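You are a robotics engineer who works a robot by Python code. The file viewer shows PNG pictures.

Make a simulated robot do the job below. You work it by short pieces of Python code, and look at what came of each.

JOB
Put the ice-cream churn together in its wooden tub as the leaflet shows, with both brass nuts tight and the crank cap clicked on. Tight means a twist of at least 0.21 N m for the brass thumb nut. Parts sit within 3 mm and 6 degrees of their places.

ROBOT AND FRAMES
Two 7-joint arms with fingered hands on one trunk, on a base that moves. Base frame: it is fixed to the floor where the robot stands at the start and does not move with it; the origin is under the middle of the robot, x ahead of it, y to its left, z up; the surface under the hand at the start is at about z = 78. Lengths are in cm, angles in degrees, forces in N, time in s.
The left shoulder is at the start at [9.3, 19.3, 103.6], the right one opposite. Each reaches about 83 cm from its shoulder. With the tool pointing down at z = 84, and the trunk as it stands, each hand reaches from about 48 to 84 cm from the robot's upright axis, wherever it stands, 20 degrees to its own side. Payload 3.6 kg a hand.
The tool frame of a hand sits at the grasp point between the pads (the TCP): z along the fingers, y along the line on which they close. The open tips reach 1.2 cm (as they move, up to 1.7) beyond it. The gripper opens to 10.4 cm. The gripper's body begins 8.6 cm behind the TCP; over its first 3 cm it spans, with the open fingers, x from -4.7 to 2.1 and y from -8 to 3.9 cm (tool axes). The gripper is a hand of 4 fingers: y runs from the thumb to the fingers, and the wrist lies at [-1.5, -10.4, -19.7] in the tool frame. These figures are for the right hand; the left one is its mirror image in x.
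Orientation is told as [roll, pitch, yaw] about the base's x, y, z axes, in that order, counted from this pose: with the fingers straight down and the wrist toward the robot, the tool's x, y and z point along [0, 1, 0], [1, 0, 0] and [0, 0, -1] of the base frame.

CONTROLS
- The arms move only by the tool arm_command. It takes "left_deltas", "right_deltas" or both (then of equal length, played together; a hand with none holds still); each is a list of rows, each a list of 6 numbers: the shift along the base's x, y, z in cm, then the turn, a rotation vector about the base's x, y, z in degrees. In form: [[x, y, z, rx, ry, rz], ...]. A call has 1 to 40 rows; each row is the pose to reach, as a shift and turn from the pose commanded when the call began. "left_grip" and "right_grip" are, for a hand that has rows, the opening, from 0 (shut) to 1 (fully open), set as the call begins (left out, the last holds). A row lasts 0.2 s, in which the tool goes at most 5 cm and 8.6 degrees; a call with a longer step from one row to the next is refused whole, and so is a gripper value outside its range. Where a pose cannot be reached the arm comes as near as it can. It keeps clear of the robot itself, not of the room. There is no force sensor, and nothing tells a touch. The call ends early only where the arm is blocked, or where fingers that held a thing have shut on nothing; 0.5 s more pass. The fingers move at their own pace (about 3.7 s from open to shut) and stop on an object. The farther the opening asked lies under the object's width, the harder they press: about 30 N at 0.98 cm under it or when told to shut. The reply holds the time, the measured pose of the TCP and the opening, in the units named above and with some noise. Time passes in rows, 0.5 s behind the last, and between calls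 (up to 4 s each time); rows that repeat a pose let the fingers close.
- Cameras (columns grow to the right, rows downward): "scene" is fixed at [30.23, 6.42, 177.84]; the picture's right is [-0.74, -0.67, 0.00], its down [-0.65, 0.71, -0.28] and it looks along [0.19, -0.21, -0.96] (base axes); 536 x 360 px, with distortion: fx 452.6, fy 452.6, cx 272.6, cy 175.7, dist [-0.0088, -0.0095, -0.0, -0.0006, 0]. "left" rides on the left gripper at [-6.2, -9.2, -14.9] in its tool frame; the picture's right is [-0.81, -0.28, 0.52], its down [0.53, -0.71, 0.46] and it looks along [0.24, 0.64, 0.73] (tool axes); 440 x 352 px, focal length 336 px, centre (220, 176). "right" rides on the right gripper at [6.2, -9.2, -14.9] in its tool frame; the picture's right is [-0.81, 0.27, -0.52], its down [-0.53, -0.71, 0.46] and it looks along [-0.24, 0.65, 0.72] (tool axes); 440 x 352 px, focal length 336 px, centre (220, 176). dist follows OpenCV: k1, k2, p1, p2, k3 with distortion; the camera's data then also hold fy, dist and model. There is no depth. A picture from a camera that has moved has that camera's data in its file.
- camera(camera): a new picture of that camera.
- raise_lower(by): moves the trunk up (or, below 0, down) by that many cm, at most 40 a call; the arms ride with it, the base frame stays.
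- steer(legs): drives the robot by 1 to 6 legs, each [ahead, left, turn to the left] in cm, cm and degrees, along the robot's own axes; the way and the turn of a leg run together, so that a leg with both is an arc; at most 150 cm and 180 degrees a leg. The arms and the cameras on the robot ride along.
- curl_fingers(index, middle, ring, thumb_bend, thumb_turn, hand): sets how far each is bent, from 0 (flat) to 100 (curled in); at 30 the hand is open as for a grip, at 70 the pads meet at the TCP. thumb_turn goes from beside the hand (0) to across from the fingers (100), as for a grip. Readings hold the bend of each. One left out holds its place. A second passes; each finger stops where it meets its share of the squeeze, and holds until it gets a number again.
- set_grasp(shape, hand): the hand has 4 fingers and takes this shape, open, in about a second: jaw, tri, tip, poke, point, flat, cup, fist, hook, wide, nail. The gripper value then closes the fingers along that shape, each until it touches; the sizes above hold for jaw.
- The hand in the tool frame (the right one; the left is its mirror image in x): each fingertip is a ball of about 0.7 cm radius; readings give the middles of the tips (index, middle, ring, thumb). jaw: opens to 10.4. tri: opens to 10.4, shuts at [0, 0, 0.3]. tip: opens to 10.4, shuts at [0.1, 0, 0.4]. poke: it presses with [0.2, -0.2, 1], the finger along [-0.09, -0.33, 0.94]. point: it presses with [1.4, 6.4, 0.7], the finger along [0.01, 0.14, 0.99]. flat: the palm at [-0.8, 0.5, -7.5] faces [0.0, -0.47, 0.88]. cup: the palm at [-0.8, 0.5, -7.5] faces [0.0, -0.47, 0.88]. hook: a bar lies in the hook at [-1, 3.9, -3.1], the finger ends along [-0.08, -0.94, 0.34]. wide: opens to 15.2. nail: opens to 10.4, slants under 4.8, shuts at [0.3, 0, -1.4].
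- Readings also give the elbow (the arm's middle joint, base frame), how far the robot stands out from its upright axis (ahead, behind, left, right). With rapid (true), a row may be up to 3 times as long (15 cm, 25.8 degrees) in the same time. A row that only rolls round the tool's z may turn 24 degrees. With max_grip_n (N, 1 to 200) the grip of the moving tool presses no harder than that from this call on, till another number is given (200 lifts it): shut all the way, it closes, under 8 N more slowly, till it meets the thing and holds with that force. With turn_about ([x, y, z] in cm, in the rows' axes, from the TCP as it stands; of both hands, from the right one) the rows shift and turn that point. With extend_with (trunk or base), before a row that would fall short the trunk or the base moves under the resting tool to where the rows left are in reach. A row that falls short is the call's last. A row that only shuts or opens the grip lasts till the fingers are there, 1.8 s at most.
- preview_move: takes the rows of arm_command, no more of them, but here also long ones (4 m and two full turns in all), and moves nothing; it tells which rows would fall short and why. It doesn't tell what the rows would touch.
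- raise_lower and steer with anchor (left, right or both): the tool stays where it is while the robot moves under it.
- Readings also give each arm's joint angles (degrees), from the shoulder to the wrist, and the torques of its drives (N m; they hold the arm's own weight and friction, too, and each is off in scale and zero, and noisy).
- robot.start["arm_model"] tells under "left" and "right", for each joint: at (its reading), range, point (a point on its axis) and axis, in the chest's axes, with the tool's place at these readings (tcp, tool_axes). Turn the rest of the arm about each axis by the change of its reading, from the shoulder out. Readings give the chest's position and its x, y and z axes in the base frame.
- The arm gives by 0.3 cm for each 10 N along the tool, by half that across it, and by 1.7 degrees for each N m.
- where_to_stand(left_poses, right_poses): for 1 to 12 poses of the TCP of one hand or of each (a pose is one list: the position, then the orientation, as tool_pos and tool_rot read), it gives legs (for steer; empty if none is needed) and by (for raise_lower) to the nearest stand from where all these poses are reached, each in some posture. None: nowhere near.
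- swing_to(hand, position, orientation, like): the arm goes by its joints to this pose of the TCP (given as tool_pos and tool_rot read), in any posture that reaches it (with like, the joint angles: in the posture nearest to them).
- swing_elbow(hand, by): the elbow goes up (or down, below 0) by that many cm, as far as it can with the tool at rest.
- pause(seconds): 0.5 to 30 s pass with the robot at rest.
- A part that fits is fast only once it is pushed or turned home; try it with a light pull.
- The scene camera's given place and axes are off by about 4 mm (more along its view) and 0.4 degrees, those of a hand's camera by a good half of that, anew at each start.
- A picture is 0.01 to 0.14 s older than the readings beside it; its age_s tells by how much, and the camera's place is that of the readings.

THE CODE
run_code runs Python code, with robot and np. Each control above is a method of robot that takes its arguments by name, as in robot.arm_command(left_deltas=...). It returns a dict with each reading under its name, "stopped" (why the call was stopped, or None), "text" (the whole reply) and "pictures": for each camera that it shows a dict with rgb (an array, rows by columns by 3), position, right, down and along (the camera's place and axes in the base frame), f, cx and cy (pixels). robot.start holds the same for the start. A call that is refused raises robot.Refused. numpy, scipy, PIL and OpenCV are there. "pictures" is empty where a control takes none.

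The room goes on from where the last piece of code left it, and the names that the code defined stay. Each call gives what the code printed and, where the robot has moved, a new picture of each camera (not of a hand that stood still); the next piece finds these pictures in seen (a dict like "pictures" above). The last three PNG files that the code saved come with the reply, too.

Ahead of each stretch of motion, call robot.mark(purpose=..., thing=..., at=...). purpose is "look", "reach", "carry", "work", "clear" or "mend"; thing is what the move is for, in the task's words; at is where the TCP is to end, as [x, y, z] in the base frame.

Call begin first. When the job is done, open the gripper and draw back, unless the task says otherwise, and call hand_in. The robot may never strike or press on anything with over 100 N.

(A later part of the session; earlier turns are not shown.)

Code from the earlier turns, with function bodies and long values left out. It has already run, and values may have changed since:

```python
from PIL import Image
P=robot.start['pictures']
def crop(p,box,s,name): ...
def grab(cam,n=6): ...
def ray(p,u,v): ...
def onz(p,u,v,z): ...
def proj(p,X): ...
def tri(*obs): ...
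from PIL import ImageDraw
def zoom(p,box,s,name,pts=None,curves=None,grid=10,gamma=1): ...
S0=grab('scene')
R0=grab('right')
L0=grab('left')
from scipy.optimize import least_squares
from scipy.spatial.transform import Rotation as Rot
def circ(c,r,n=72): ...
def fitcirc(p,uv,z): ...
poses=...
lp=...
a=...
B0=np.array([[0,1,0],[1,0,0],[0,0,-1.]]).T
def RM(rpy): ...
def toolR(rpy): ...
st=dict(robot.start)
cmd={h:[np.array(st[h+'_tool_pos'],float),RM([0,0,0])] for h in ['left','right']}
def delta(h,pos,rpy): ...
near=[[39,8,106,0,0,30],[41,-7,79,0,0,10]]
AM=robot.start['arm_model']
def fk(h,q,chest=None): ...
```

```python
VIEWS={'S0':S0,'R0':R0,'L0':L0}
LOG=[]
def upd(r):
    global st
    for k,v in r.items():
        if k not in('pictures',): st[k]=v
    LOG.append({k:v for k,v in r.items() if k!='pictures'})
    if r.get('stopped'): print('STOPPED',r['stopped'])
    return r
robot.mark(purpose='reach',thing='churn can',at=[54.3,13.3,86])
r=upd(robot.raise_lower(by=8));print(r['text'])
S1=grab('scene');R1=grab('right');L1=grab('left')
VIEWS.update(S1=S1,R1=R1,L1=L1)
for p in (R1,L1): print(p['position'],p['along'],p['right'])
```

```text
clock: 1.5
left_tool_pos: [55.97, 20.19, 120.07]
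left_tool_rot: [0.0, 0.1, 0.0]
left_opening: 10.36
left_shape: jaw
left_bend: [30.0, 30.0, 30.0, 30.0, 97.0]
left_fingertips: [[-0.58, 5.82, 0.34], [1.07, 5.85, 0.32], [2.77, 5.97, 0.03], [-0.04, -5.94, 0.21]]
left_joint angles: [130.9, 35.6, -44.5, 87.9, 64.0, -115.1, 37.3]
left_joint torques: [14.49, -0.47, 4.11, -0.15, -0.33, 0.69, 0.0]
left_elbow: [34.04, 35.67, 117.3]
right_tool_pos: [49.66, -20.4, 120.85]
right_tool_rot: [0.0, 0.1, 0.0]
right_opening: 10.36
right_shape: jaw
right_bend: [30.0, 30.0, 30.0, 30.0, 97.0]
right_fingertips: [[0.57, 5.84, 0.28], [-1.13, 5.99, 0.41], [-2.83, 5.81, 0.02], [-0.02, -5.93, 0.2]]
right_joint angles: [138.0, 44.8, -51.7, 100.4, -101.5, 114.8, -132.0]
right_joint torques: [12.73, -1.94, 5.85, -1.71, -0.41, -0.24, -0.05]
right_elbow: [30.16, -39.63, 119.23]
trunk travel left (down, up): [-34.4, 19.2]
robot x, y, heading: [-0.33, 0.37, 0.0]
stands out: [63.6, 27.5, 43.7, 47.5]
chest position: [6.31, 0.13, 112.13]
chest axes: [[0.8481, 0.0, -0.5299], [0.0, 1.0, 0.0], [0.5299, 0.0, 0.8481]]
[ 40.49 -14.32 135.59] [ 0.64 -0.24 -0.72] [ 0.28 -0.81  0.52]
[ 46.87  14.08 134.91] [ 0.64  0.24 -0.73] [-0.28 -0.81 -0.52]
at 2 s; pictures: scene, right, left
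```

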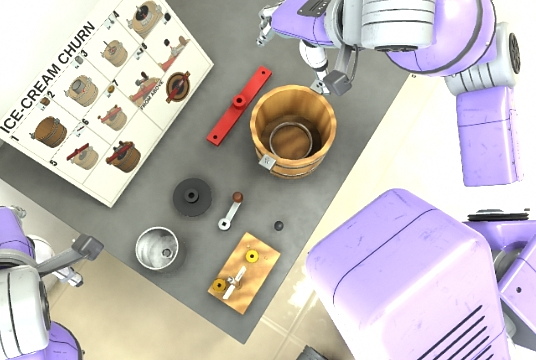

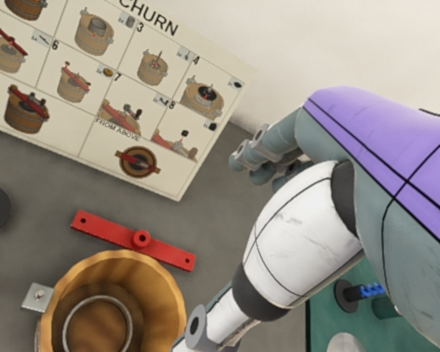

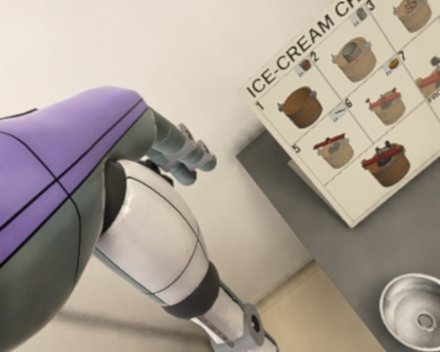

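```python
from scipy.spatial.transform import Slerp
cmd['left'][0]=np.array([55.97,20.25,120.08]);cmd['right'][0]=np.array([49.62,-20.5,120.86])
def asR(x): return RM(x) if np.ndim(x)==1 else np.array(x)
def plan(h,wps,v=4.0,w=7.0,n=None,blend=True,ease=True):
    """wps: list of (pos, rpy or R or None); smooth path rows"""
    Ps=[cmd[h][0]];Rs=[cmd[h][1]]
    for p,r in wps:
        Ps.append(Ps[-1] if p is None else np.array(p,float));Rs.append(Rs[-1] if r is None else asR(r))
    T=[0]
    for i in range(1,len(Ps)):
        T.append(T[-1]+max(np.linalg.norm(Ps[i]-Ps[i-1])/v,np.degrees(Rot.from_matrix(Rs[i]@Rs[i-1].T).magnitude())/w,1e-6))
    N=n or max(1,int(np.ceil(T[-1]*(1.25 if ease and T[-1]>2 else 1)-1e-6)))
    s=np.arange(1,N+1)/N
    if ease and N>2: s=s-0.45*np.sin(2*np.pi*s)/(2*np.pi)-0.2*np.sin(4*np.pi*s)/(4*np.pi)
    t=np.clip(s*T[-1],0,T[-1]);Ps=np.array(Ps)
    pos=np.stack([np.interp(t,T,Ps[:,k]) for k in range(3)],1)
    if blend and len(Ps)>2 and N>3:
        q=np.vstack([Ps[0],pos]);q[1:-1]=.25*q[:-2]+.5*q[1:-1]+.25*q[2:];pos=q[1:]
    rr=Slerp(T,Rot.from_matrix(Rs))(t).as_matrix()
    return [delta(h,p,r) for p,r in zip(pos,rr)],(Ps[-1],Rs[-1])
def rpy(R): return Rot.from_matrix(R).as_euler('xyz',degrees=True)
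def show(h):
    print(h,'cmd',cmd[h][0],rpy(cmd[h][1]),'| read',st[h+'_tool_pos'],st[h+'_tool_rot'],'open',st[h+'_opening'],'bend',st[h+'_bend'])
    print('   q',st[h+'_joint angles'],'tau',st[h+'_joint torques'],'tips',st[h+'_fingertips'])
def go(right=None,left=None,v=4.0,w=7.0,preview=False,n=None,hold=0,quiet=False,ease=True,**kw):
    W={h:x for h,x in(('right',right),('left',left)) if x is not None}
    N=n or max(len(plan(h,x,v,w,ease=ease)[0]) for h,x in W.items())
    pl={h:plan(h,x,v,w,n=N,ease=ease) for h,x in W.items()}
    args={h+'_deltas':[[round(float(a),4) for a in row] for row in pl[h][0]+[pl[h][0][-1]]*hold] for h in W}
    if preview:
        r=robot.preview_move(**args);print(N,'rows:',r['text'].split('\n')[0][:400]);return r
    r=upd(robot.arm_command(**args,**kw))
    for h in W:
        cmd[h]=[pl[h][1][0].copy(),pl[h][1][1].copy()]
        LOG[-1][h+'_cmd']=[cmd[h][0].copy(),cmd[h][1].copy()]
        if not quiet: show(h)
    extra=[l for l in r['text'].split('\n') if not l.startswith(('left_','right_','clock','trunk','robot x','stands','chest'))]
    if extra: print(extra)
    return r
def campose(h,pos,R):
    T=asR(R)@B0;p0=VIEWS['R0' if h=='right' else 'L0'];q=dict(p0)
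    off=np.array([6.2 if h=='right' else -6.2,-9.2,-14.9])
    q['position']=np.array(pos)+T@off
    for k in('right','down','along'): q[k]=T@B0.T@p0[k]
    return q
def ik(h,pos,R,q0,chest=None):
    T=asR(R)@B0;lo,hi=np.array(AM[h]['range']).T;q0=np.clip(np.array(q0,float),lo+.01,hi-.01)
    def f(q):
        p,Rq,_=fk(h,q,chest);return np.r_[p-pos,Rot.from_matrix(Rq@T.T).as_rotvec(degrees=True)*.3,(q-q0)*.002]
    s=least_squares(f,q0,bounds=(lo,hi));return s.x,np.linalg.norm(s.fun[:6])
KP=dict(can=[54.3,13.3,88],dash=[39,8,95],dashb=[39,8,79],nut1=[41,1.3,79],lid=[60,1,79],hub=[50,.5,79],cap=[41,-7,78],tub=[52,-24,92],sL=[50,-14,91],sR=[54,-35,91],bar=[68.5,-23.5,78])
for pos,r in [([52,36,108],[0,0,-70]),([50,36,108],[0,-15,-70]),([50,36,106],[0,-25,-80]),([50,38,110],[-20,0,-50]),([52,38,110],[-30,0,-30])]:
    c=campose('left',pos,r);print(pos,r,c['position'],{k:proj(c,x).round().tolist() for k,x in KP.items()})
    print(ik('left',pos,r,st['left_joint angles']));go(left=[(pos,r)],preview=True)
for p in poses+[[68.8,-23.7,77.5,0,0,10]]: print(p,ik('right',p[:3],p[3:],st['right_joint angles']))
```

```text
[52, 36, 108] [0, 0, -70] [ 43.03  42.52 122.9 ] {'can': [286.0, 130.0], 'dash': [391.0, 12.0], 'dashb': [407.0, 102.0], 'nut1': [381.0, 75.0], 'lid': [269.0, 115.0], 'hub': [323.0, 93.0], 'cap': [371.0, 45.0], 'tub': [272.0, -46.0], 'sL': [290.0, -17.0], 'sR': [262.0, -64.0], 'bar': [231.0, 50.0]}
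(array([ 108.06,   52.24,  -25.35,   70.22,   94.3 , -115.  ,  -48.53]), np.float64(0.0015694442250477059))
13 rows: every row is in reach
[50, 36, 108] [0, -15, -70] [ 39.82  45.85 120.01] {'can': [303.0, 183.0], 'dash': [400.0, 72.0], 'dashb': [433.0, 162.0], 'nut1': [407.0, 137.0], 'lid': [295.0, 173.0], 'hub': [349.0, 153.0], 'cap': [397.0, 110.0], 'tub': [303.0, 33.0], 'sL': [316.0, 56.0], 'sR': [296.0, 21.0], 'bar': [266.0, 116.0]}
(array([  93.41,   50.9 ,   -2.48,   74.92,   98.52, -115.  ,  -46.37]), np.float64(0.0017150888011767114))
13 rows: every row is in reach
[50, 36, 106] [0, -25, -80] [ 41.35  49.34 115.62] {'can': [291.0, 220.0], 'dash': [370.0, 106.0], 'dashb': [416.0, 195.0], 'nut1': [388.0, 176.0], 'lid': [284.0, 221.0], 'hub': [334.0, 197.0], 'cap': [376.0, 155.0], 'tub': [280.0, 94.0], 'sL': [294.0, 110.0], 'sR': [273.0, 87.0], 'bar': [252.0, 174.0]}
(array([  91.42,   51.14,   -4.45,   65.25,  108.96, -115.  ,  -58.39]), np.float64(0.0018919348676718197))
15 rows: every row is in reach
[50, 38, 110] [-20, 0, -50] [ 43.53  44.58 126.12] {'can': [292.0, 156.0], 'dash': [426.0, 107.0], 'dashb': [400.0, 185.0], 'nut1': [391.0, 152.0], 'lid': [283.0, 134.0], 'hub': [337.0, 140.0], 'cap': [397.0, 122.0], 'tub': [358.0, 0.0], 'sL': [359.0, 34.0], 'sR': [357.0, -21.0], 'bar': [279.0, 61.0]}
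(array([ 115.77,   56.43,  -35.53,   59.48,  102.81, -115.  ,  -28.34]), np.float64(0.0018362712335861584))
10 rows: every row is in reach
[52, 38, 110] [-30, 0, -30] [ 45.07  44.4  126.  ] {'can': [338.0, 198.0], 'dash': [502.0, 204.0], 'dashb': [437.0, 270.0], 'nut1': [441.0, 233.0], 'lid': [336.0, 172.0], 'hub': [389.0, 199.0], 'cap': [458.0, 205.0], 'tub': [467.0, 67.0], 'sL': [455.0, 102.0], 'sR': [473.0, 46.0], 'bar': [359.0, 98.0]}
(array([ 106.86,   53.3 ,  -17.87,   60.68,   92.58, -112.71,   -9.12]), np.float64(0.001101248942746699))
8 rows: every row is in reach
[54.3, 13.3, 86, 0, 0, 30] (array([ 104.82,    8.39,  -78.89,   90.84, -135.44,   74.35, -128.59]), np.float64(0.0008845030415352814))
[52, -24, 103, 0, 0, 0] (array([ 114.74,   62.38,  -57.94,  117.71, -110.7 ,   91.32, -130.52]), np.float64(0.0009513607012526023))
[39, 8, 93, 0, 0, 30] (array([ 108.68,   16.61,  -75.24,  130.04, -129.94,   98.  , -106.77]), np.float64(0.0012049594823021132))
[39, 8, 108, 0, 0, 30] (array([ 128.31,   13.09,  -61.22,  120.53, -106.01,  103.67, -108.74]), np.float64(0.0006370050592469644))
[52, -24, 108, 0, 0, 0] (array([ 120.4 ,   58.79,  -54.86,  113.1 , -107.15,   98.  , -132.9 ]), np.float64(0.0006777507626561904))
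[60, 1, 80, 0, 0, 20] (array([  97.79,   22.84,  -76.95,   89.65, -139.17,   66.69, -131.29]), np.float64(0.001104205729618541))
[68.5, -23.5, 79, 0, 0, 10] (array([  96.06,   40.06,  -67.76,   69.98, -122.42,   52.54, -159.09]), np.float64(0.0013268568865455021))
[41, 1.3, 80, 0, 0, 20] (array([  91.2 ,   30.5 ,  -84.87,  130.55, -153.16,   88.99, -105.69]), np.float64(0.0019443261495485514))
[41, -7, 79, 0, 0, 10] (array([  86.96,   44.79,  -82.84,  136.94, -156.19,   87.81, -101.9 ]), np.float64(0.0022774286736823956))
[50, -14, 93, 0, 0, 60] (array([ 148.78,   57.04, -119.63,  119.51,  -90.11,   40.94, -172.  ]), np.float64(2.57911255397963))
[54, -35, 93, 0, 0, -70] (array([ 107.32,   56.68,  -67.67,  104.03, -132.14,  114.29,  -76.49]), np.float64(0.0012339980905962564))
[50, -14, 93, 0, 0, -60] (array([ 128.25,   32.72,  -94.17,  113.16, -110.65,  115.  ,  -44.95]), np.float64(0.002278151169754948))
[68.8, -23.7, 77.5, 0, 0, 10] (array([  95.09,   38.95,  -67.98,   67.26, -122.33,   50.47, -160.41]), np.float64(0.0014190026141397297))
at 2 s; pictures: scene
```

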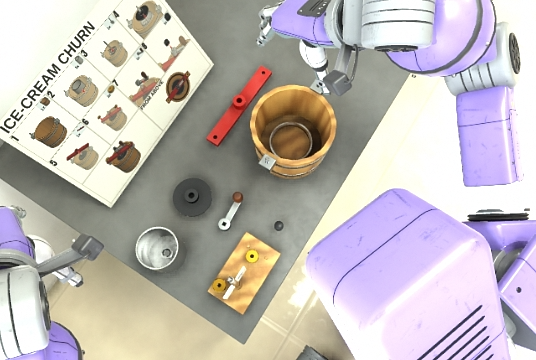

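```python
robot.mark(purpose='reach',thing='churn can',at=[54.3,13.3,86])
r=go(left=[([50,35,105],[0,-25,-80])],right=[([51,-8,111],[0,0,8])])
def snap(tag,cams='SRL',n=6):
    out=[]
    for c in cams:
        name={'S':'scene','R':'right','L':'left'}[c]
        p=grab(name,n)
        if c!='S':
            p['cmd']=[cmd[name][0].copy(),cmd[name][1].copy()];p['q']=list(st[name+'_joint angles']);p['tips']=np.array(st[name+'_fingertips'])
            p['read']=[np.array(st[name+'_tool_pos']),np.array(st[name+'_tool_rot'])];p['chest']=(np.array(st['chest position']),np.array(st['chest axes']).T)
        VIEWS[c+tag]=p;globals()[c+tag]=p;out.append(p)
    return out
snap('2')
zoom(L2,(220,50,440,270),5,'a.png')
print(st['chest position'])
```

```text
right cmd [ 51.  -8. 111.] [0. 0. 8.] | read [50.94, -7.88, 111.05] [-0.2, 0.0, 8.3] open 10.36 bend [30.0, 30.0, 30.0, 30.0, 97.0]
   q [138.5, 38.1, -72.2, 110.3, -101.5, 95.5, -117.8] tau [12.79, -0.25, 6.4, -1.81, -0.67, -0.36, 0.06] tips [[0.57, 5.84, 0.28], [-1.13, 5.99, 0.41], [-2.83, 5.81, 0.02], [-0.02, -5.93, 0.2]]
left cmd [ 50.  35. 105.] [  0. -25. -80.] | read [49.92, 35.04, 104.92] [0.4, -25.2, -80.0] open 10.36 bend [30.0, 30.0, 30.0, 30.0, 97.0]
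   q [91.6, 61.0, -22.2, 68.7, 123.2, -103.0, -63.1] tau [12.04, 5.42, 4.44, 2.5, 0.79, 0.41, 0.07] tips [[-0.58, 5.82, 0.34], [1.07, 5.85, 0.32], [2.77, 5.97, 0.03], [-0.04, -5.94, 0.21]]
["left joints allow a turn about the tool's z of: [20.0, -230.0]", "right joints allow a turn about the tool's z of: [130.0, -40.0]"]
[6.28, 0.13, 112.18]
at 5 s; pictures: scene, right, left, a.png
```

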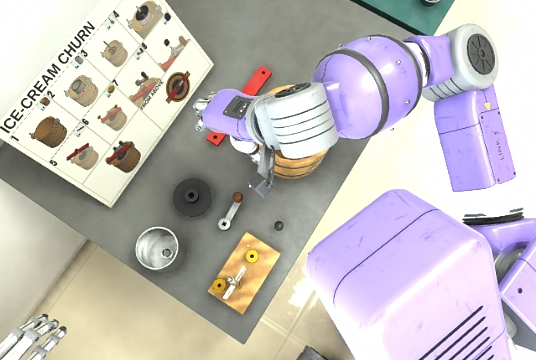

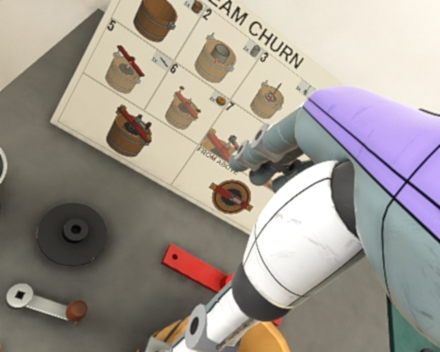

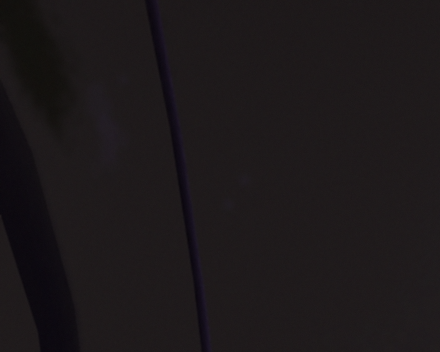

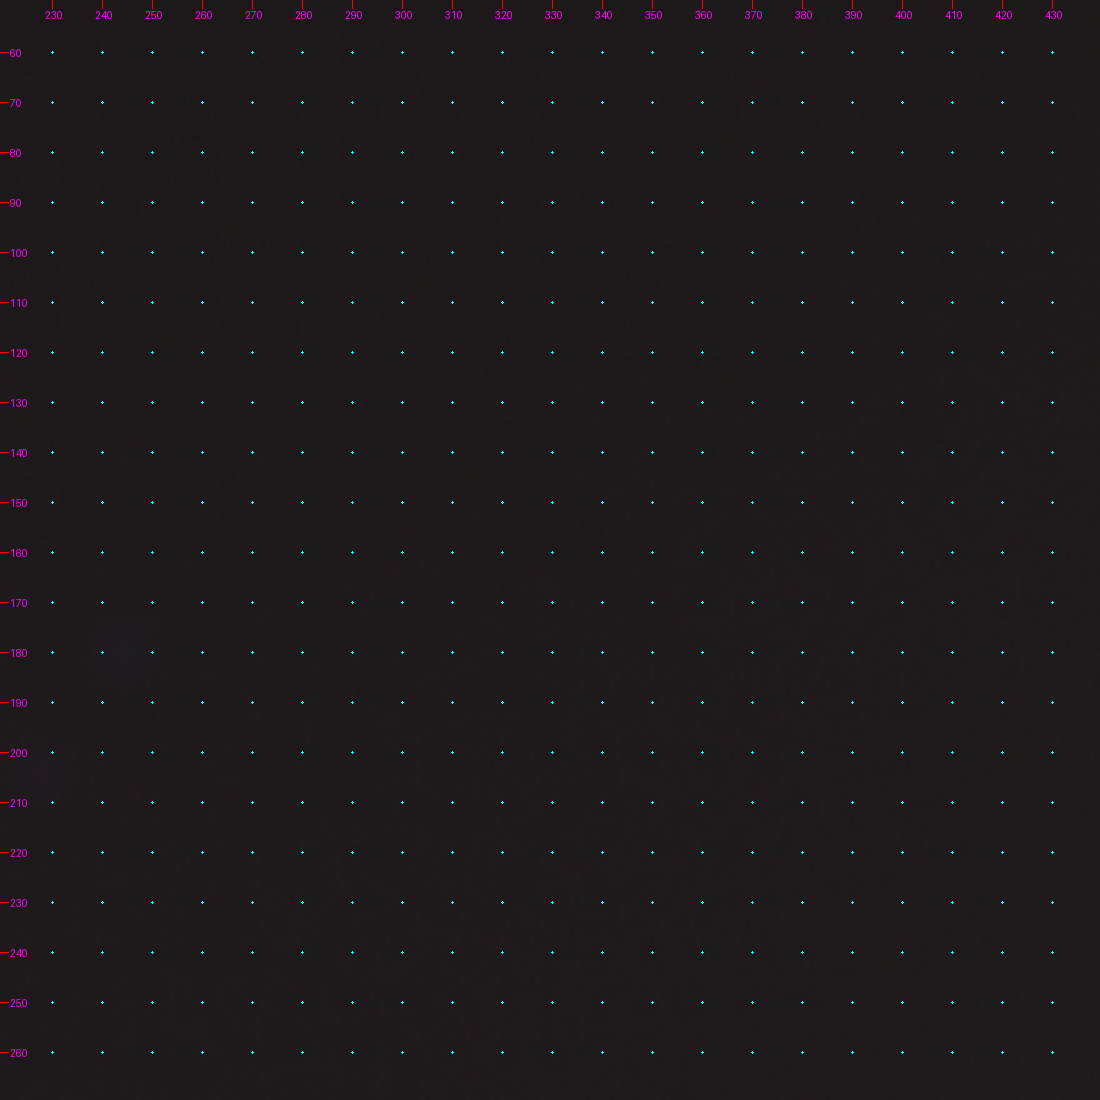

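```python
def segdist(a,b,c,d):
    s=np.linspace(0,1,60)[:,None];A=a+s*(b-a);C=c+s*(d-c)
    return np.linalg.norm(A[:,None]-C[None],axis=2).min()
def clear(h,pos,r,q,targets):
    _,_,pts=fk(h,q);c=campose(h,pos,r)['position']
    return [round(segdist(c,c+(np.array(t)-c)*.6,pts[3],pts[5]),1) for t in targets]
print('now',clear('left',*cmd['left'],st['left_joint angles'],[KP['tub'],KP['dash'],KP['can']]),st['left_elbow'])
for pos,r in [([52,35,105],[-30,0,-30]),([55,35,103],[-35,0,-25]),([55,33,100],[-30,-10,-35]),([52,35,100],[-20,-15,-45]),([48,33,98],[-30,-10,-35]),([50,33,98],[-40,0,-30]),([50,33,100],[-35,-5,-35])]:
    c=campose('left',pos,r);q,e=ik('left',pos,r,st['left_joint angles'])
    print(pos,r,c['position'],{k:proj(c,x).round().tolist() for k,x in KP.items()})
    print('   ',q,round(e,2),clear('left',pos,r,q,[KP['tub'],KP['dash'],KP['can']]));go(left=[(pos,r)],preview=True)
zoom(R2,(0,190,130,335),8,'a.png',gamma=.7)
zoom(R2,(50,0,320,235),5,'b.png',grid=0)
```

```text
now [np.float64(2.7), np.float64(2.7), np.float64(2.7)] [23.15, 46.06, 105.41]
[52, 35, 105] [-30, 0, -30] [ 45.07  41.4  121.  ] {'can': [334.0, 187.0], 'dash': [523.0, 192.0], 'dashb': [445.0, 269.0], 'nut1': [449.0, 227.0], 'lid': [332.0, 162.0], 'hub': [391.0, 191.0], 'cap': [467.0, 197.0], 'tub': [476.0, 47.0], 'sL': [463.0, 84.0], 'sR': [482.0, 26.0], 'bar': [358.0, 85.0]}
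    [ 99.01  62.43 -31.54  72.87 107.12 -96.22  -7.45] 0.0 [np.float64(8.2), np.float64(8.2), np.float64(8.2)]
11 rows: every row is in reach
[55, 35, 103] [-35, 0, -25] [ 48.13  42.03 118.76] {'can': [360.0, 211.0], 'dash': [576.0, 242.0], 'dashb': [468.0, 312.0], 'nut1': [473.0, 268.0], 'lid': [353.0, 184.0], 'hub': [413.0, 222.0], 'cap': [492.0, 238.0], 'tub': [515.0, 83.0], 'sL': [502.0, 119.0], 'sR': [521.0, 62.0], 'bar': [383.0, 108.0]}
    [ 98.78  58.99 -32.91  65.64 106.21 -92.88  -6.94] 0.0 [np.float64(8.3), np.float64(8.3), np.float64(8.3)]
12 rows: every row is in reach
[55, 33, 100] [-30, -10, -35] [ 46.5   41.5  114.16] {'can': [351.0, 200.0], 'dash': [580.0, 172.0], 'dashb': [495.0, 286.0], 'nut1': [485.0, 239.0], 'lid': [339.0, 183.0], 'hub': [409.0, 207.0], 'cap': [494.0, 206.0], 'tub': [466.0, 54.0], 'sL': [464.0, 87.0], 'sR': [465.0, 39.0], 'bar': [351.0, 109.0]}
    [ 90.25  59.7  -30.25  70.38 112.02 -86.23 -21.46] 0.0 [np.float64(7.7), np.float64(7.7), np.float64(7.7)]
9 rows: every row is in reach
[52, 35, 100] [-20, -15, -45] [ 42.25  43.72 113.19] {'can': [328.0, 168.0], 'dash': [513.0, 90.0], 'dashb': [482.0, 217.0], 'nut1': [465.0, 178.0], 'lid': [323.0, 161.0], 'hub': [391.0, 167.0], 'cap': [469.0, 148.0], 'tub': [410.0, 20.0], 'sL': [412.0, 47.0], 'sR': [408.0, 7.0], 'bar': [322.0, 95.0]}
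    [ 83.75  66.07 -26.17  76.61 117.02 -85.41 -34.59] 0.0 [np.float64(6.7), np.float64(6.7), np.float64(6.7)]
7 rows: every row is in reach
[48, 33, 98] [-30, -10, -35] [ 39.5   41.5  112.16] {'can': [295.0, 164.0], 'dash': [486.0, 127.0], 'dashb': [430.0, 245.0], 'nut1': [428.0, 205.0], 'lid': [300.0, 158.0], 'hub': [362.0, 178.0], 'cap': [442.0, 178.0], 'tub': [422.0, 36.0], 'sL': [415.0, 64.0], 'sR': [426.0, 23.0], 'bar': [321.0, 94.0]}
    [ 73.13  77.51 -29.38  89.35 127.17 -72.96 -23.8 ] 0.0 [np.float64(8.2), np.float64(8.2), np.float64(8.2)]
9 rows: every row is in reach
[50, 33, 98] [-40, 0, -30] [ 44.45  41.78 113.4 ] {'can': [302.0, 167.0], 'dash': [499.0, 179.0], 'dashb': [406.0, 268.0], 'nut1': [410.0, 228.0], 'lid': [298.0, 153.0], 'hub': [355.0, 188.0], 'cap': [427.0, 203.0], 'tub': [445.0, 58.0], 'sL': [433.0, 87.0], 'sR': [449.0, 43.0], 'bar': [328.0, 88.0]}
    [ 82.85  67.04 -31.48  77.71 118.93 -85.85  -9.94] 0.0 [np.float64(8.4), np.float64(8.4), np.float64(8.4)]
11 rows: every row is in reach
[50, 33, 100] [-35, -5, -35] [ 43.36  41.89 114.9 ] {'can': [296.0, 178.0], 'dash': [482.0, 165.0], 'dashb': [412.0, 262.0], 'nut1': [411.0, 222.0], 'lid': [293.0, 164.0], 'hub': [352.0, 190.0], 'cap': [425.0, 195.0], 'tub': [419.0, 54.0], 'sL': [412.0, 84.0], 'sR': [422.0, 39.0], 'bar': [314.0, 97.0]}
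    [ 84.73  66.92 -29.87  78.59 118.92 -87.19 -15.46] 0.0 [np.float64(8.0), np.float64(8.0), np.float64(8.0)]
10 rows: every row is in reach
at 5 s; pictures: scene, a.png, b.png
```

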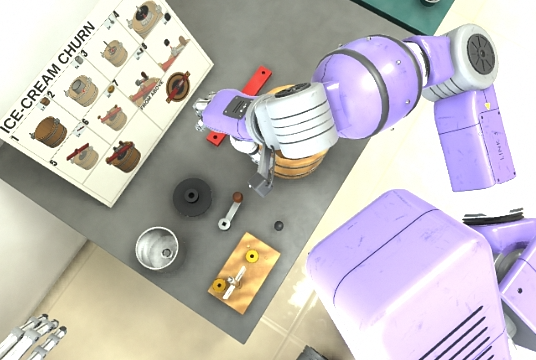

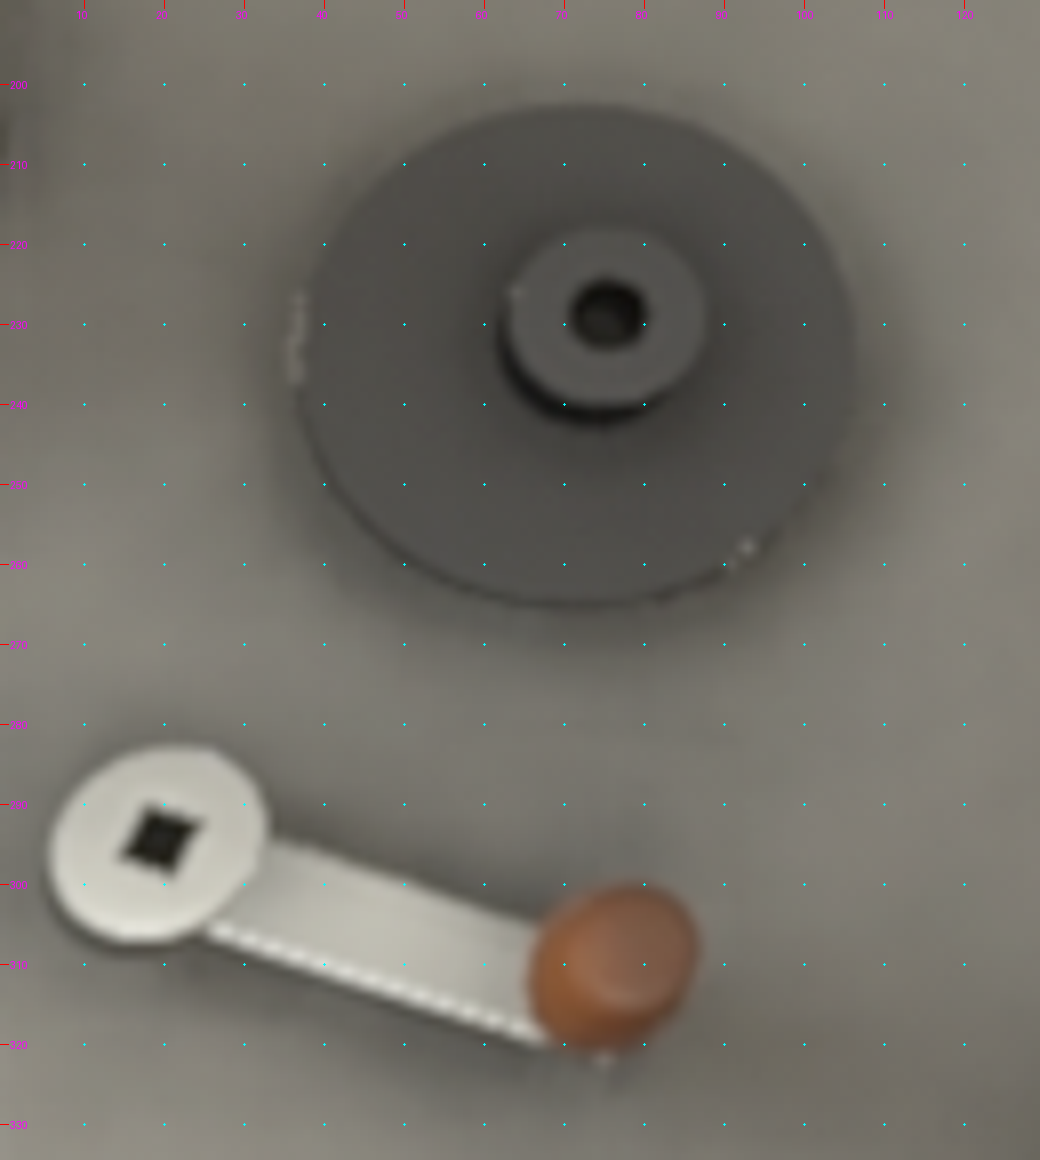

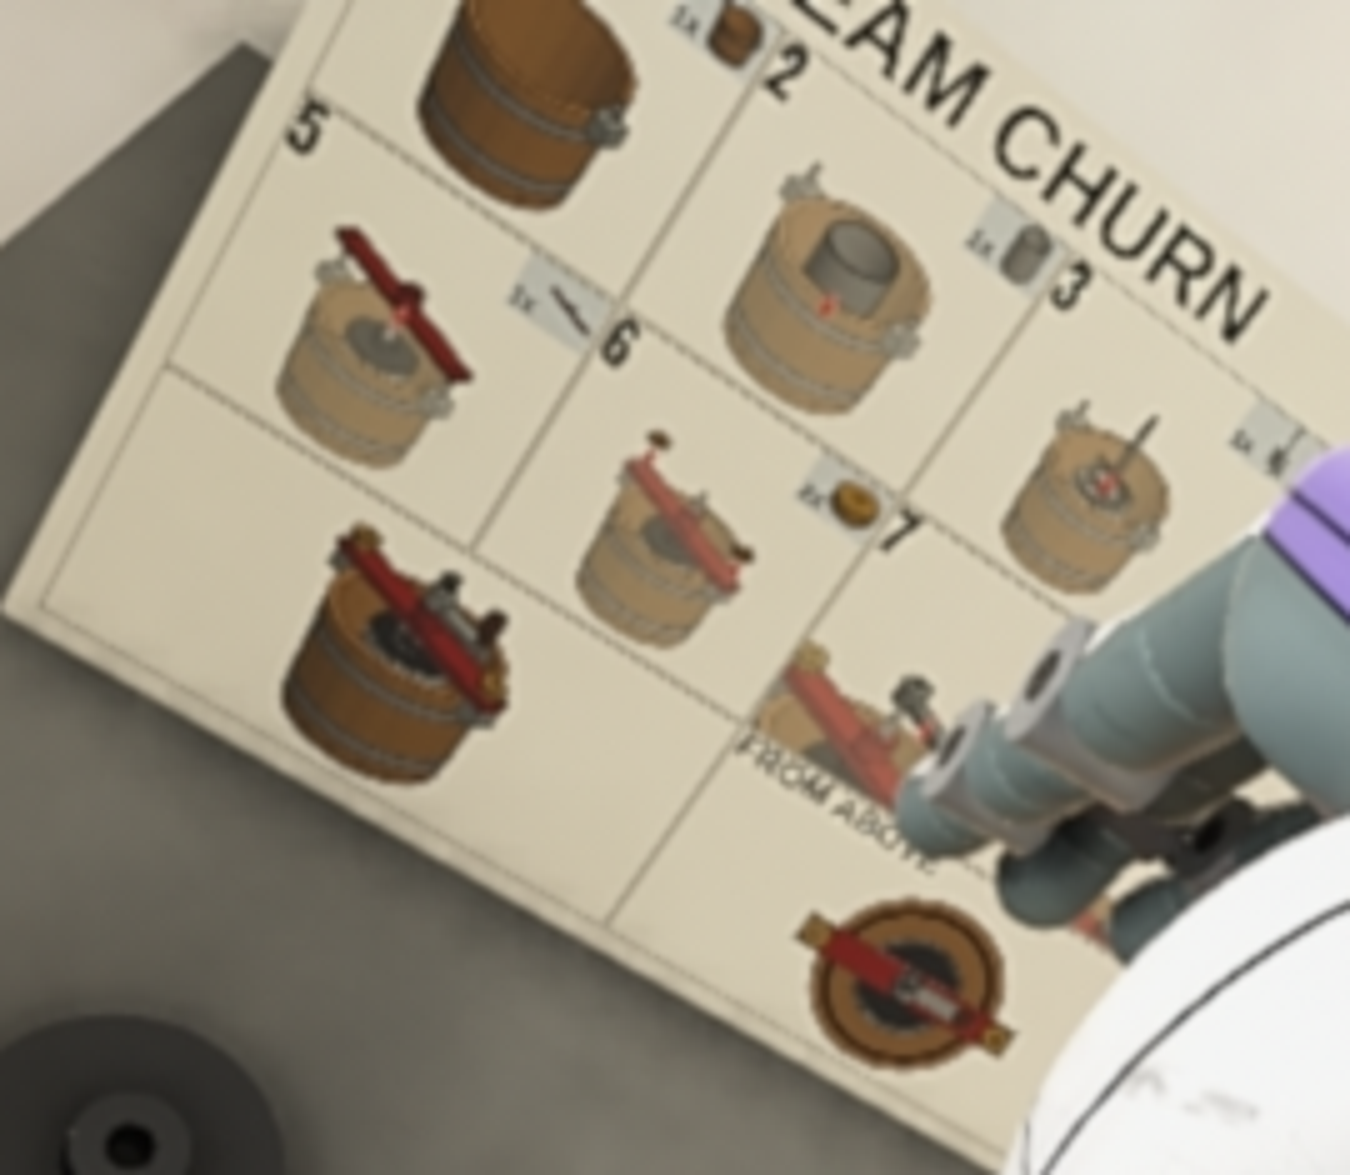

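```python
def freeL(uv):
    u,v=uv;  # margin from the hand and the borders
    return min(u-(225 if v<250 else 225+(v-250)*.6),435-u,v-5,347-v)
rng=np.random.default_rng(0);res=[]
KP['hi']=[52,-24,99]
for i in range(6000):
    pos=np.array([rng.uniform(36,58),rng.uniform(30,36),rng.uniform(92,106)]);r=np.array([rng.uniform(-55,-15),rng.uniform(-35,10),rng.uniform(-65,-15)])
    c=campose('left',pos,r);m=min(freeL(proj(c,x)) for k,x in KP.items())
    if m>12: res.append((m,pos,r))
print(len(res));out=[]
for m,pos,r in sorted(res,key=lambda x:-x[2][2])[:70]:
    q,e=ik('left',pos,r,st['left_joint angles']);cl=min(clear('left',pos,r,q,[KP['tub'],KP['dash']]))
    out.append((cl,m,pos,r,q,e))
for o in sorted(out,key=lambda x:-x[0])[:10]: print(o)
print('start',clear('left',[56,20.25,120.1],[0,0,0],[130.9, 35.6, -44.5, 87.9, 64.0, -115.1, 37.3],[KP['can']]))
```

```text
303
(np.float64(9.0), np.float64(12.798179392064696), array([ 39.78,  31.32, 103.87]), array([-35.03,  -5.72, -25.06]), array([  48.53,   56.61,   28.65,  109.89,  106.72, -100.17,   12.77]), np.float64(0.002747280392154661))
(np.float64(8.9), np.float64(18.936523153277676), array([ 40.54,  34.55, 103.65]), array([-45.13,  -2.01, -23.78]), array([ 46.36,  62.83,  24.43,  96.82, 115.46, -98.21,   9.18]), np.float64(0.003040930356546469))
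(np.float64(8.8), np.float64(12.366512034159314), array([ 38.07,  34.81, 105.26]), array([-49.41,  -3.17, -16.42]), array([ 85.11, 107.69, -54.  , 103.4 , 158.8 , -64.24, -16.87]), np.float64(0.0021212468921968804))
(np.float64(8.8), np.float64(21.33290599808373), array([ 47.67,  34.12, 105.94]), array([-54.58,   3.88, -26.04]), array([ 89.85,  69.25, -31.47,  72.93, 128.83, -93.99,   4.25]), np.float64(0.0011354186792251189))
(np.float64(8.8), np.float64(15.1413558011904), array([44.36, 31.71, 97.64]), array([-53.75,   2.08, -26.16]), array([ 70.6 ,  81.27, -36.24,  88.13, 141.46, -74.57, -10.02]), np.float64(0.00169630852415084))
(np.float64(8.8), np.float64(24.878519682802988), array([ 42.78,  33.49, 105.69]), array([-43.11,  -9.03, -26.63]), array([ 50.27,  68.13,  15.96,  94.79, 121.74, -89.6 ,   1.39]), np.float64(0.003310861036985026))
(np.float64(8.8), np.float64(13.989011778946804), array([ 43.52,  33.21, 101.71]), array([-50.91,   7.47, -28.17]), array([ 79.17,  78.85, -33.08,  85.56, 133.54, -86.85,   0.  ]), np.float64(0.001365838934028635))
(np.float64(8.7), np.float64(13.039344950815718), array([36.99, 32.  , 99.2 ]), array([-47.  ,  -9.04, -18.46]), array([ 86.74, 109.59, -67.48, 112.32, 164.  , -52.48, -34.55]), np.float64(0.0024840785518119436))
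(np.float64(8.7), np.float64(20.559765329126776), array([ 37.15,  35.04, 105.84]), array([-40.68,  -4.89, -21.98]), array([ 87.58, 107.92, -51.17, 104.72, 152.74, -67.24, -18.63]), np.float64(0.0020550131233284083))
(np.float64(8.7), np.float64(15.717962346395325), array([ 41.46,  33.5 , 101.32]), array([-42.53,  -0.79, -26.78]), array([ 76.83,  93.31, -40.75,  96.92, 143.24, -71.16, -14.62]), np.float64(0.001904126239722447))
start [np.float64(9.3)]
at 5 s; pictures: none, as the robot has not moved
```

```python
pos,r=[45,34,104],[-43,-5,-31]
c=campose('left',pos,r);print({k:proj(c,x).round().tolist() for k,x in KP.items()})
robot.mark(purpose='reach',thing='churn can',at=[54.3,13.3,86])
go(left=[(pos,r)],right=[([53,5,109],[0,0,15])])
snap('3')
zoom(L3,(220,40,440,290),5,'a.png')
```

```text
{'can': [254.0, 194.0], 'dash': [401.0, 202.0], 'dashb': [346.0, 281.0], 'nut1': [352.0, 247.0], 'lid': [259.0, 183.0], 'hub': [307.0, 213.0], 'cap': [370.0, 225.0], 'tub': [381.0, 102.0], 'sL': [369.0, 127.0], 'sR': [388.0, 89.0], 'bar': [290.0, 126.0], 'hi': [399.0, 68.0]}
right cmd [ 53.   5. 109.] [ 0.  0. 15.] | read [53.04, 4.94, 109.05] [0.0, 0.1, 15.0] open 10.36 bend [30.0, 30.0, 30.0, 30.0, 97.0]
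   q [137.1, 17.6, -75.8, 96.7, -106.9, 90.8, -116.9] tau [15.11, 0.29, 7.81, -2.12, -0.55, -0.2, 0.05] tips [[0.57, 5.84, 0.28], [-1.13, 5.99, 0.41], [-2.83, 5.81, 0.02], [-0.02, -5.93, 0.2]]
left cmd [ 45.  34. 104.] [-43.  -5. -31.] | read [45.05, 34.03, 104.17] [-43.1, -5.3, -30.9] open 10.36 bend [30.0, 30.0, 30.0, 30.0, 97.0]
   q [77.2, 78.9, -26.3, 85.2, 133.7, -84.1, -11.0] tau [8.78, 8.9, 6.63, 0.58, 0.89, 0.46, -0.11] tips [[-0.58, 5.82, 0.34], [1.07, 5.85, 0.32], [2.77, 5.97, 0.03], [-0.04, -5.94, 0.21]]
["left joints allow a turn about the tool's z of: [50.0, -150.0]", "right joints allow a turn about the tool's z of: [100.0, -40.0]"]
at 8 s; pictures: scene, right, left, a.png
```

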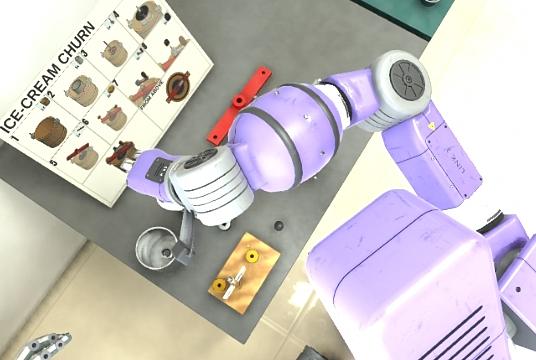

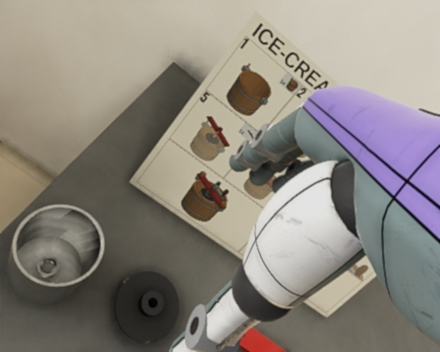

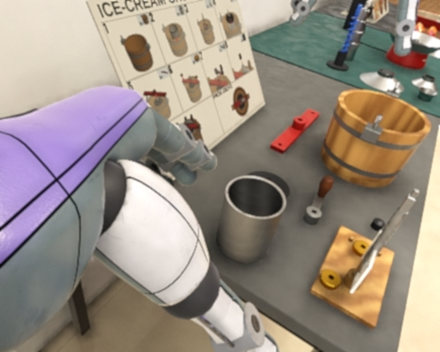

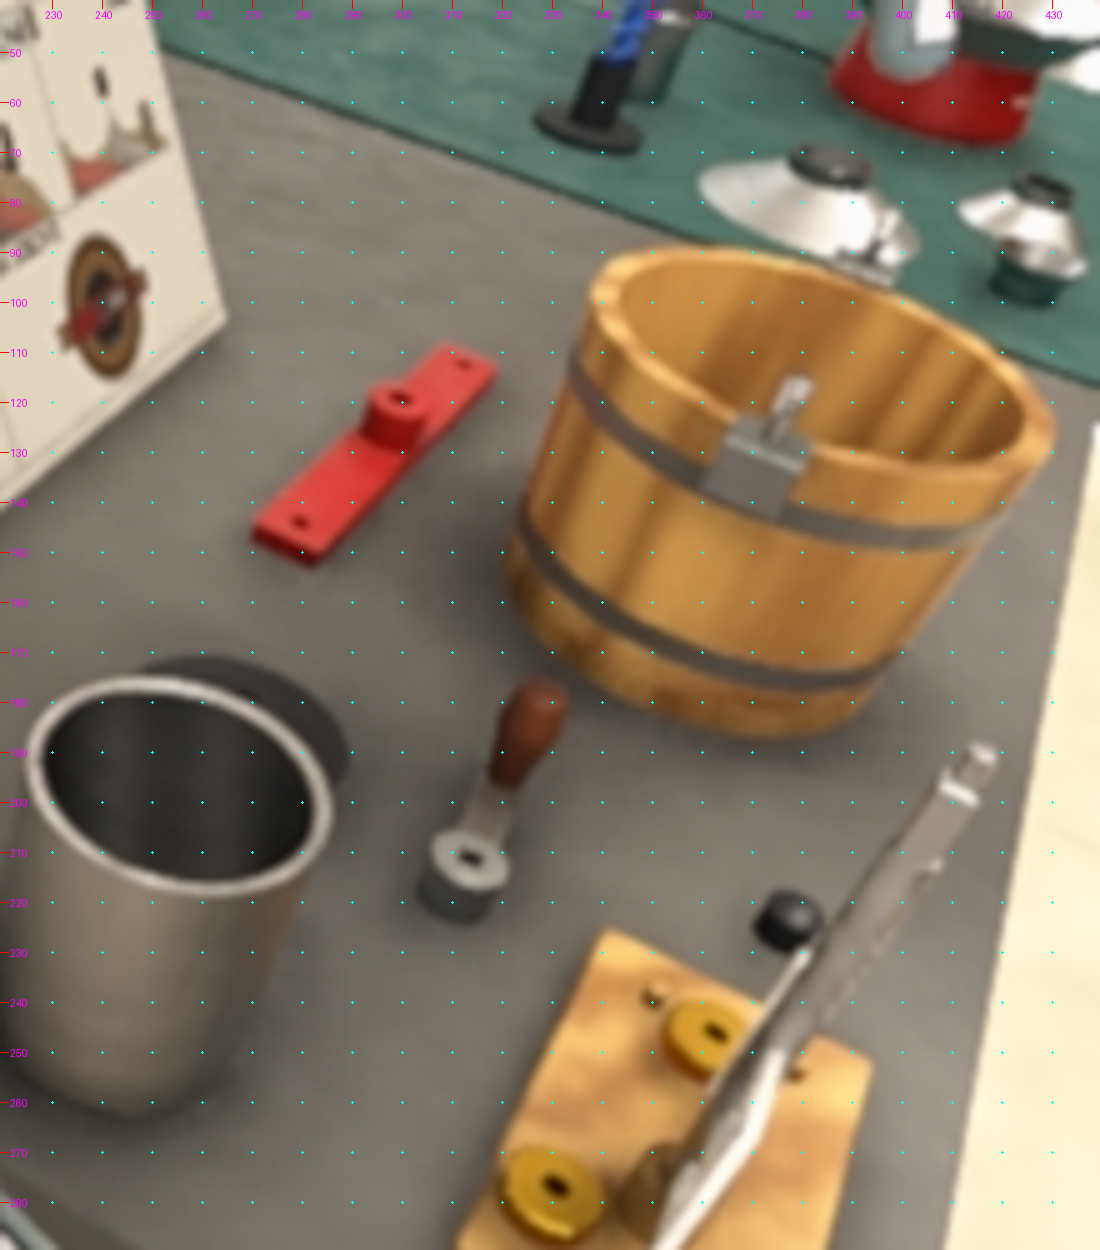

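```python
def mosaic(items,name,cols=4,half=16,s=10,gamma=1):
    ims=[]
    for it in items:
        p,(u,v)=VIEWS[it[0]],it[1];b=(int(round(u))-half,int(round(v))-half,int(round(u))+half,int(round(v))+half)
        im=zoom(p,b,s,None,pts=[(u,v)],grid=5 if half<=20 else 10,gamma=gamma);ImageDraw.Draw(im).text((im.width//2-40,im.height-14),it[0]+' '+(it[2] if len(it)>2 else ''),fill=(0,255,0));ims.append(im)
    W=ims[0].width;M=Image.new('RGB',(cols*(W+4),((len(ims)+cols-1)//cols)*(W+4)))
    for i,im in enumerate(ims): M.paste(im,((i%cols)*(W+4),(i//cols)*(W+4)))
    M.save(name)
zoom(L3,(300,170,430,335),7,'a.png')
mosaic([('S1',(317,87)),('S1',(267,161)),('L3',(393,90)),('L3',(374,126)),('R0',(48,281)),('R1',(37,297)),('R2',(155,343)),('S1',(262,74))],'b.png',half=20,s=8)
zoom(R3,(0,180,200,352),6,'c.png',gamma=.8)
```

```text
at 8 s; pictures: a.png, b.png, c.png
```

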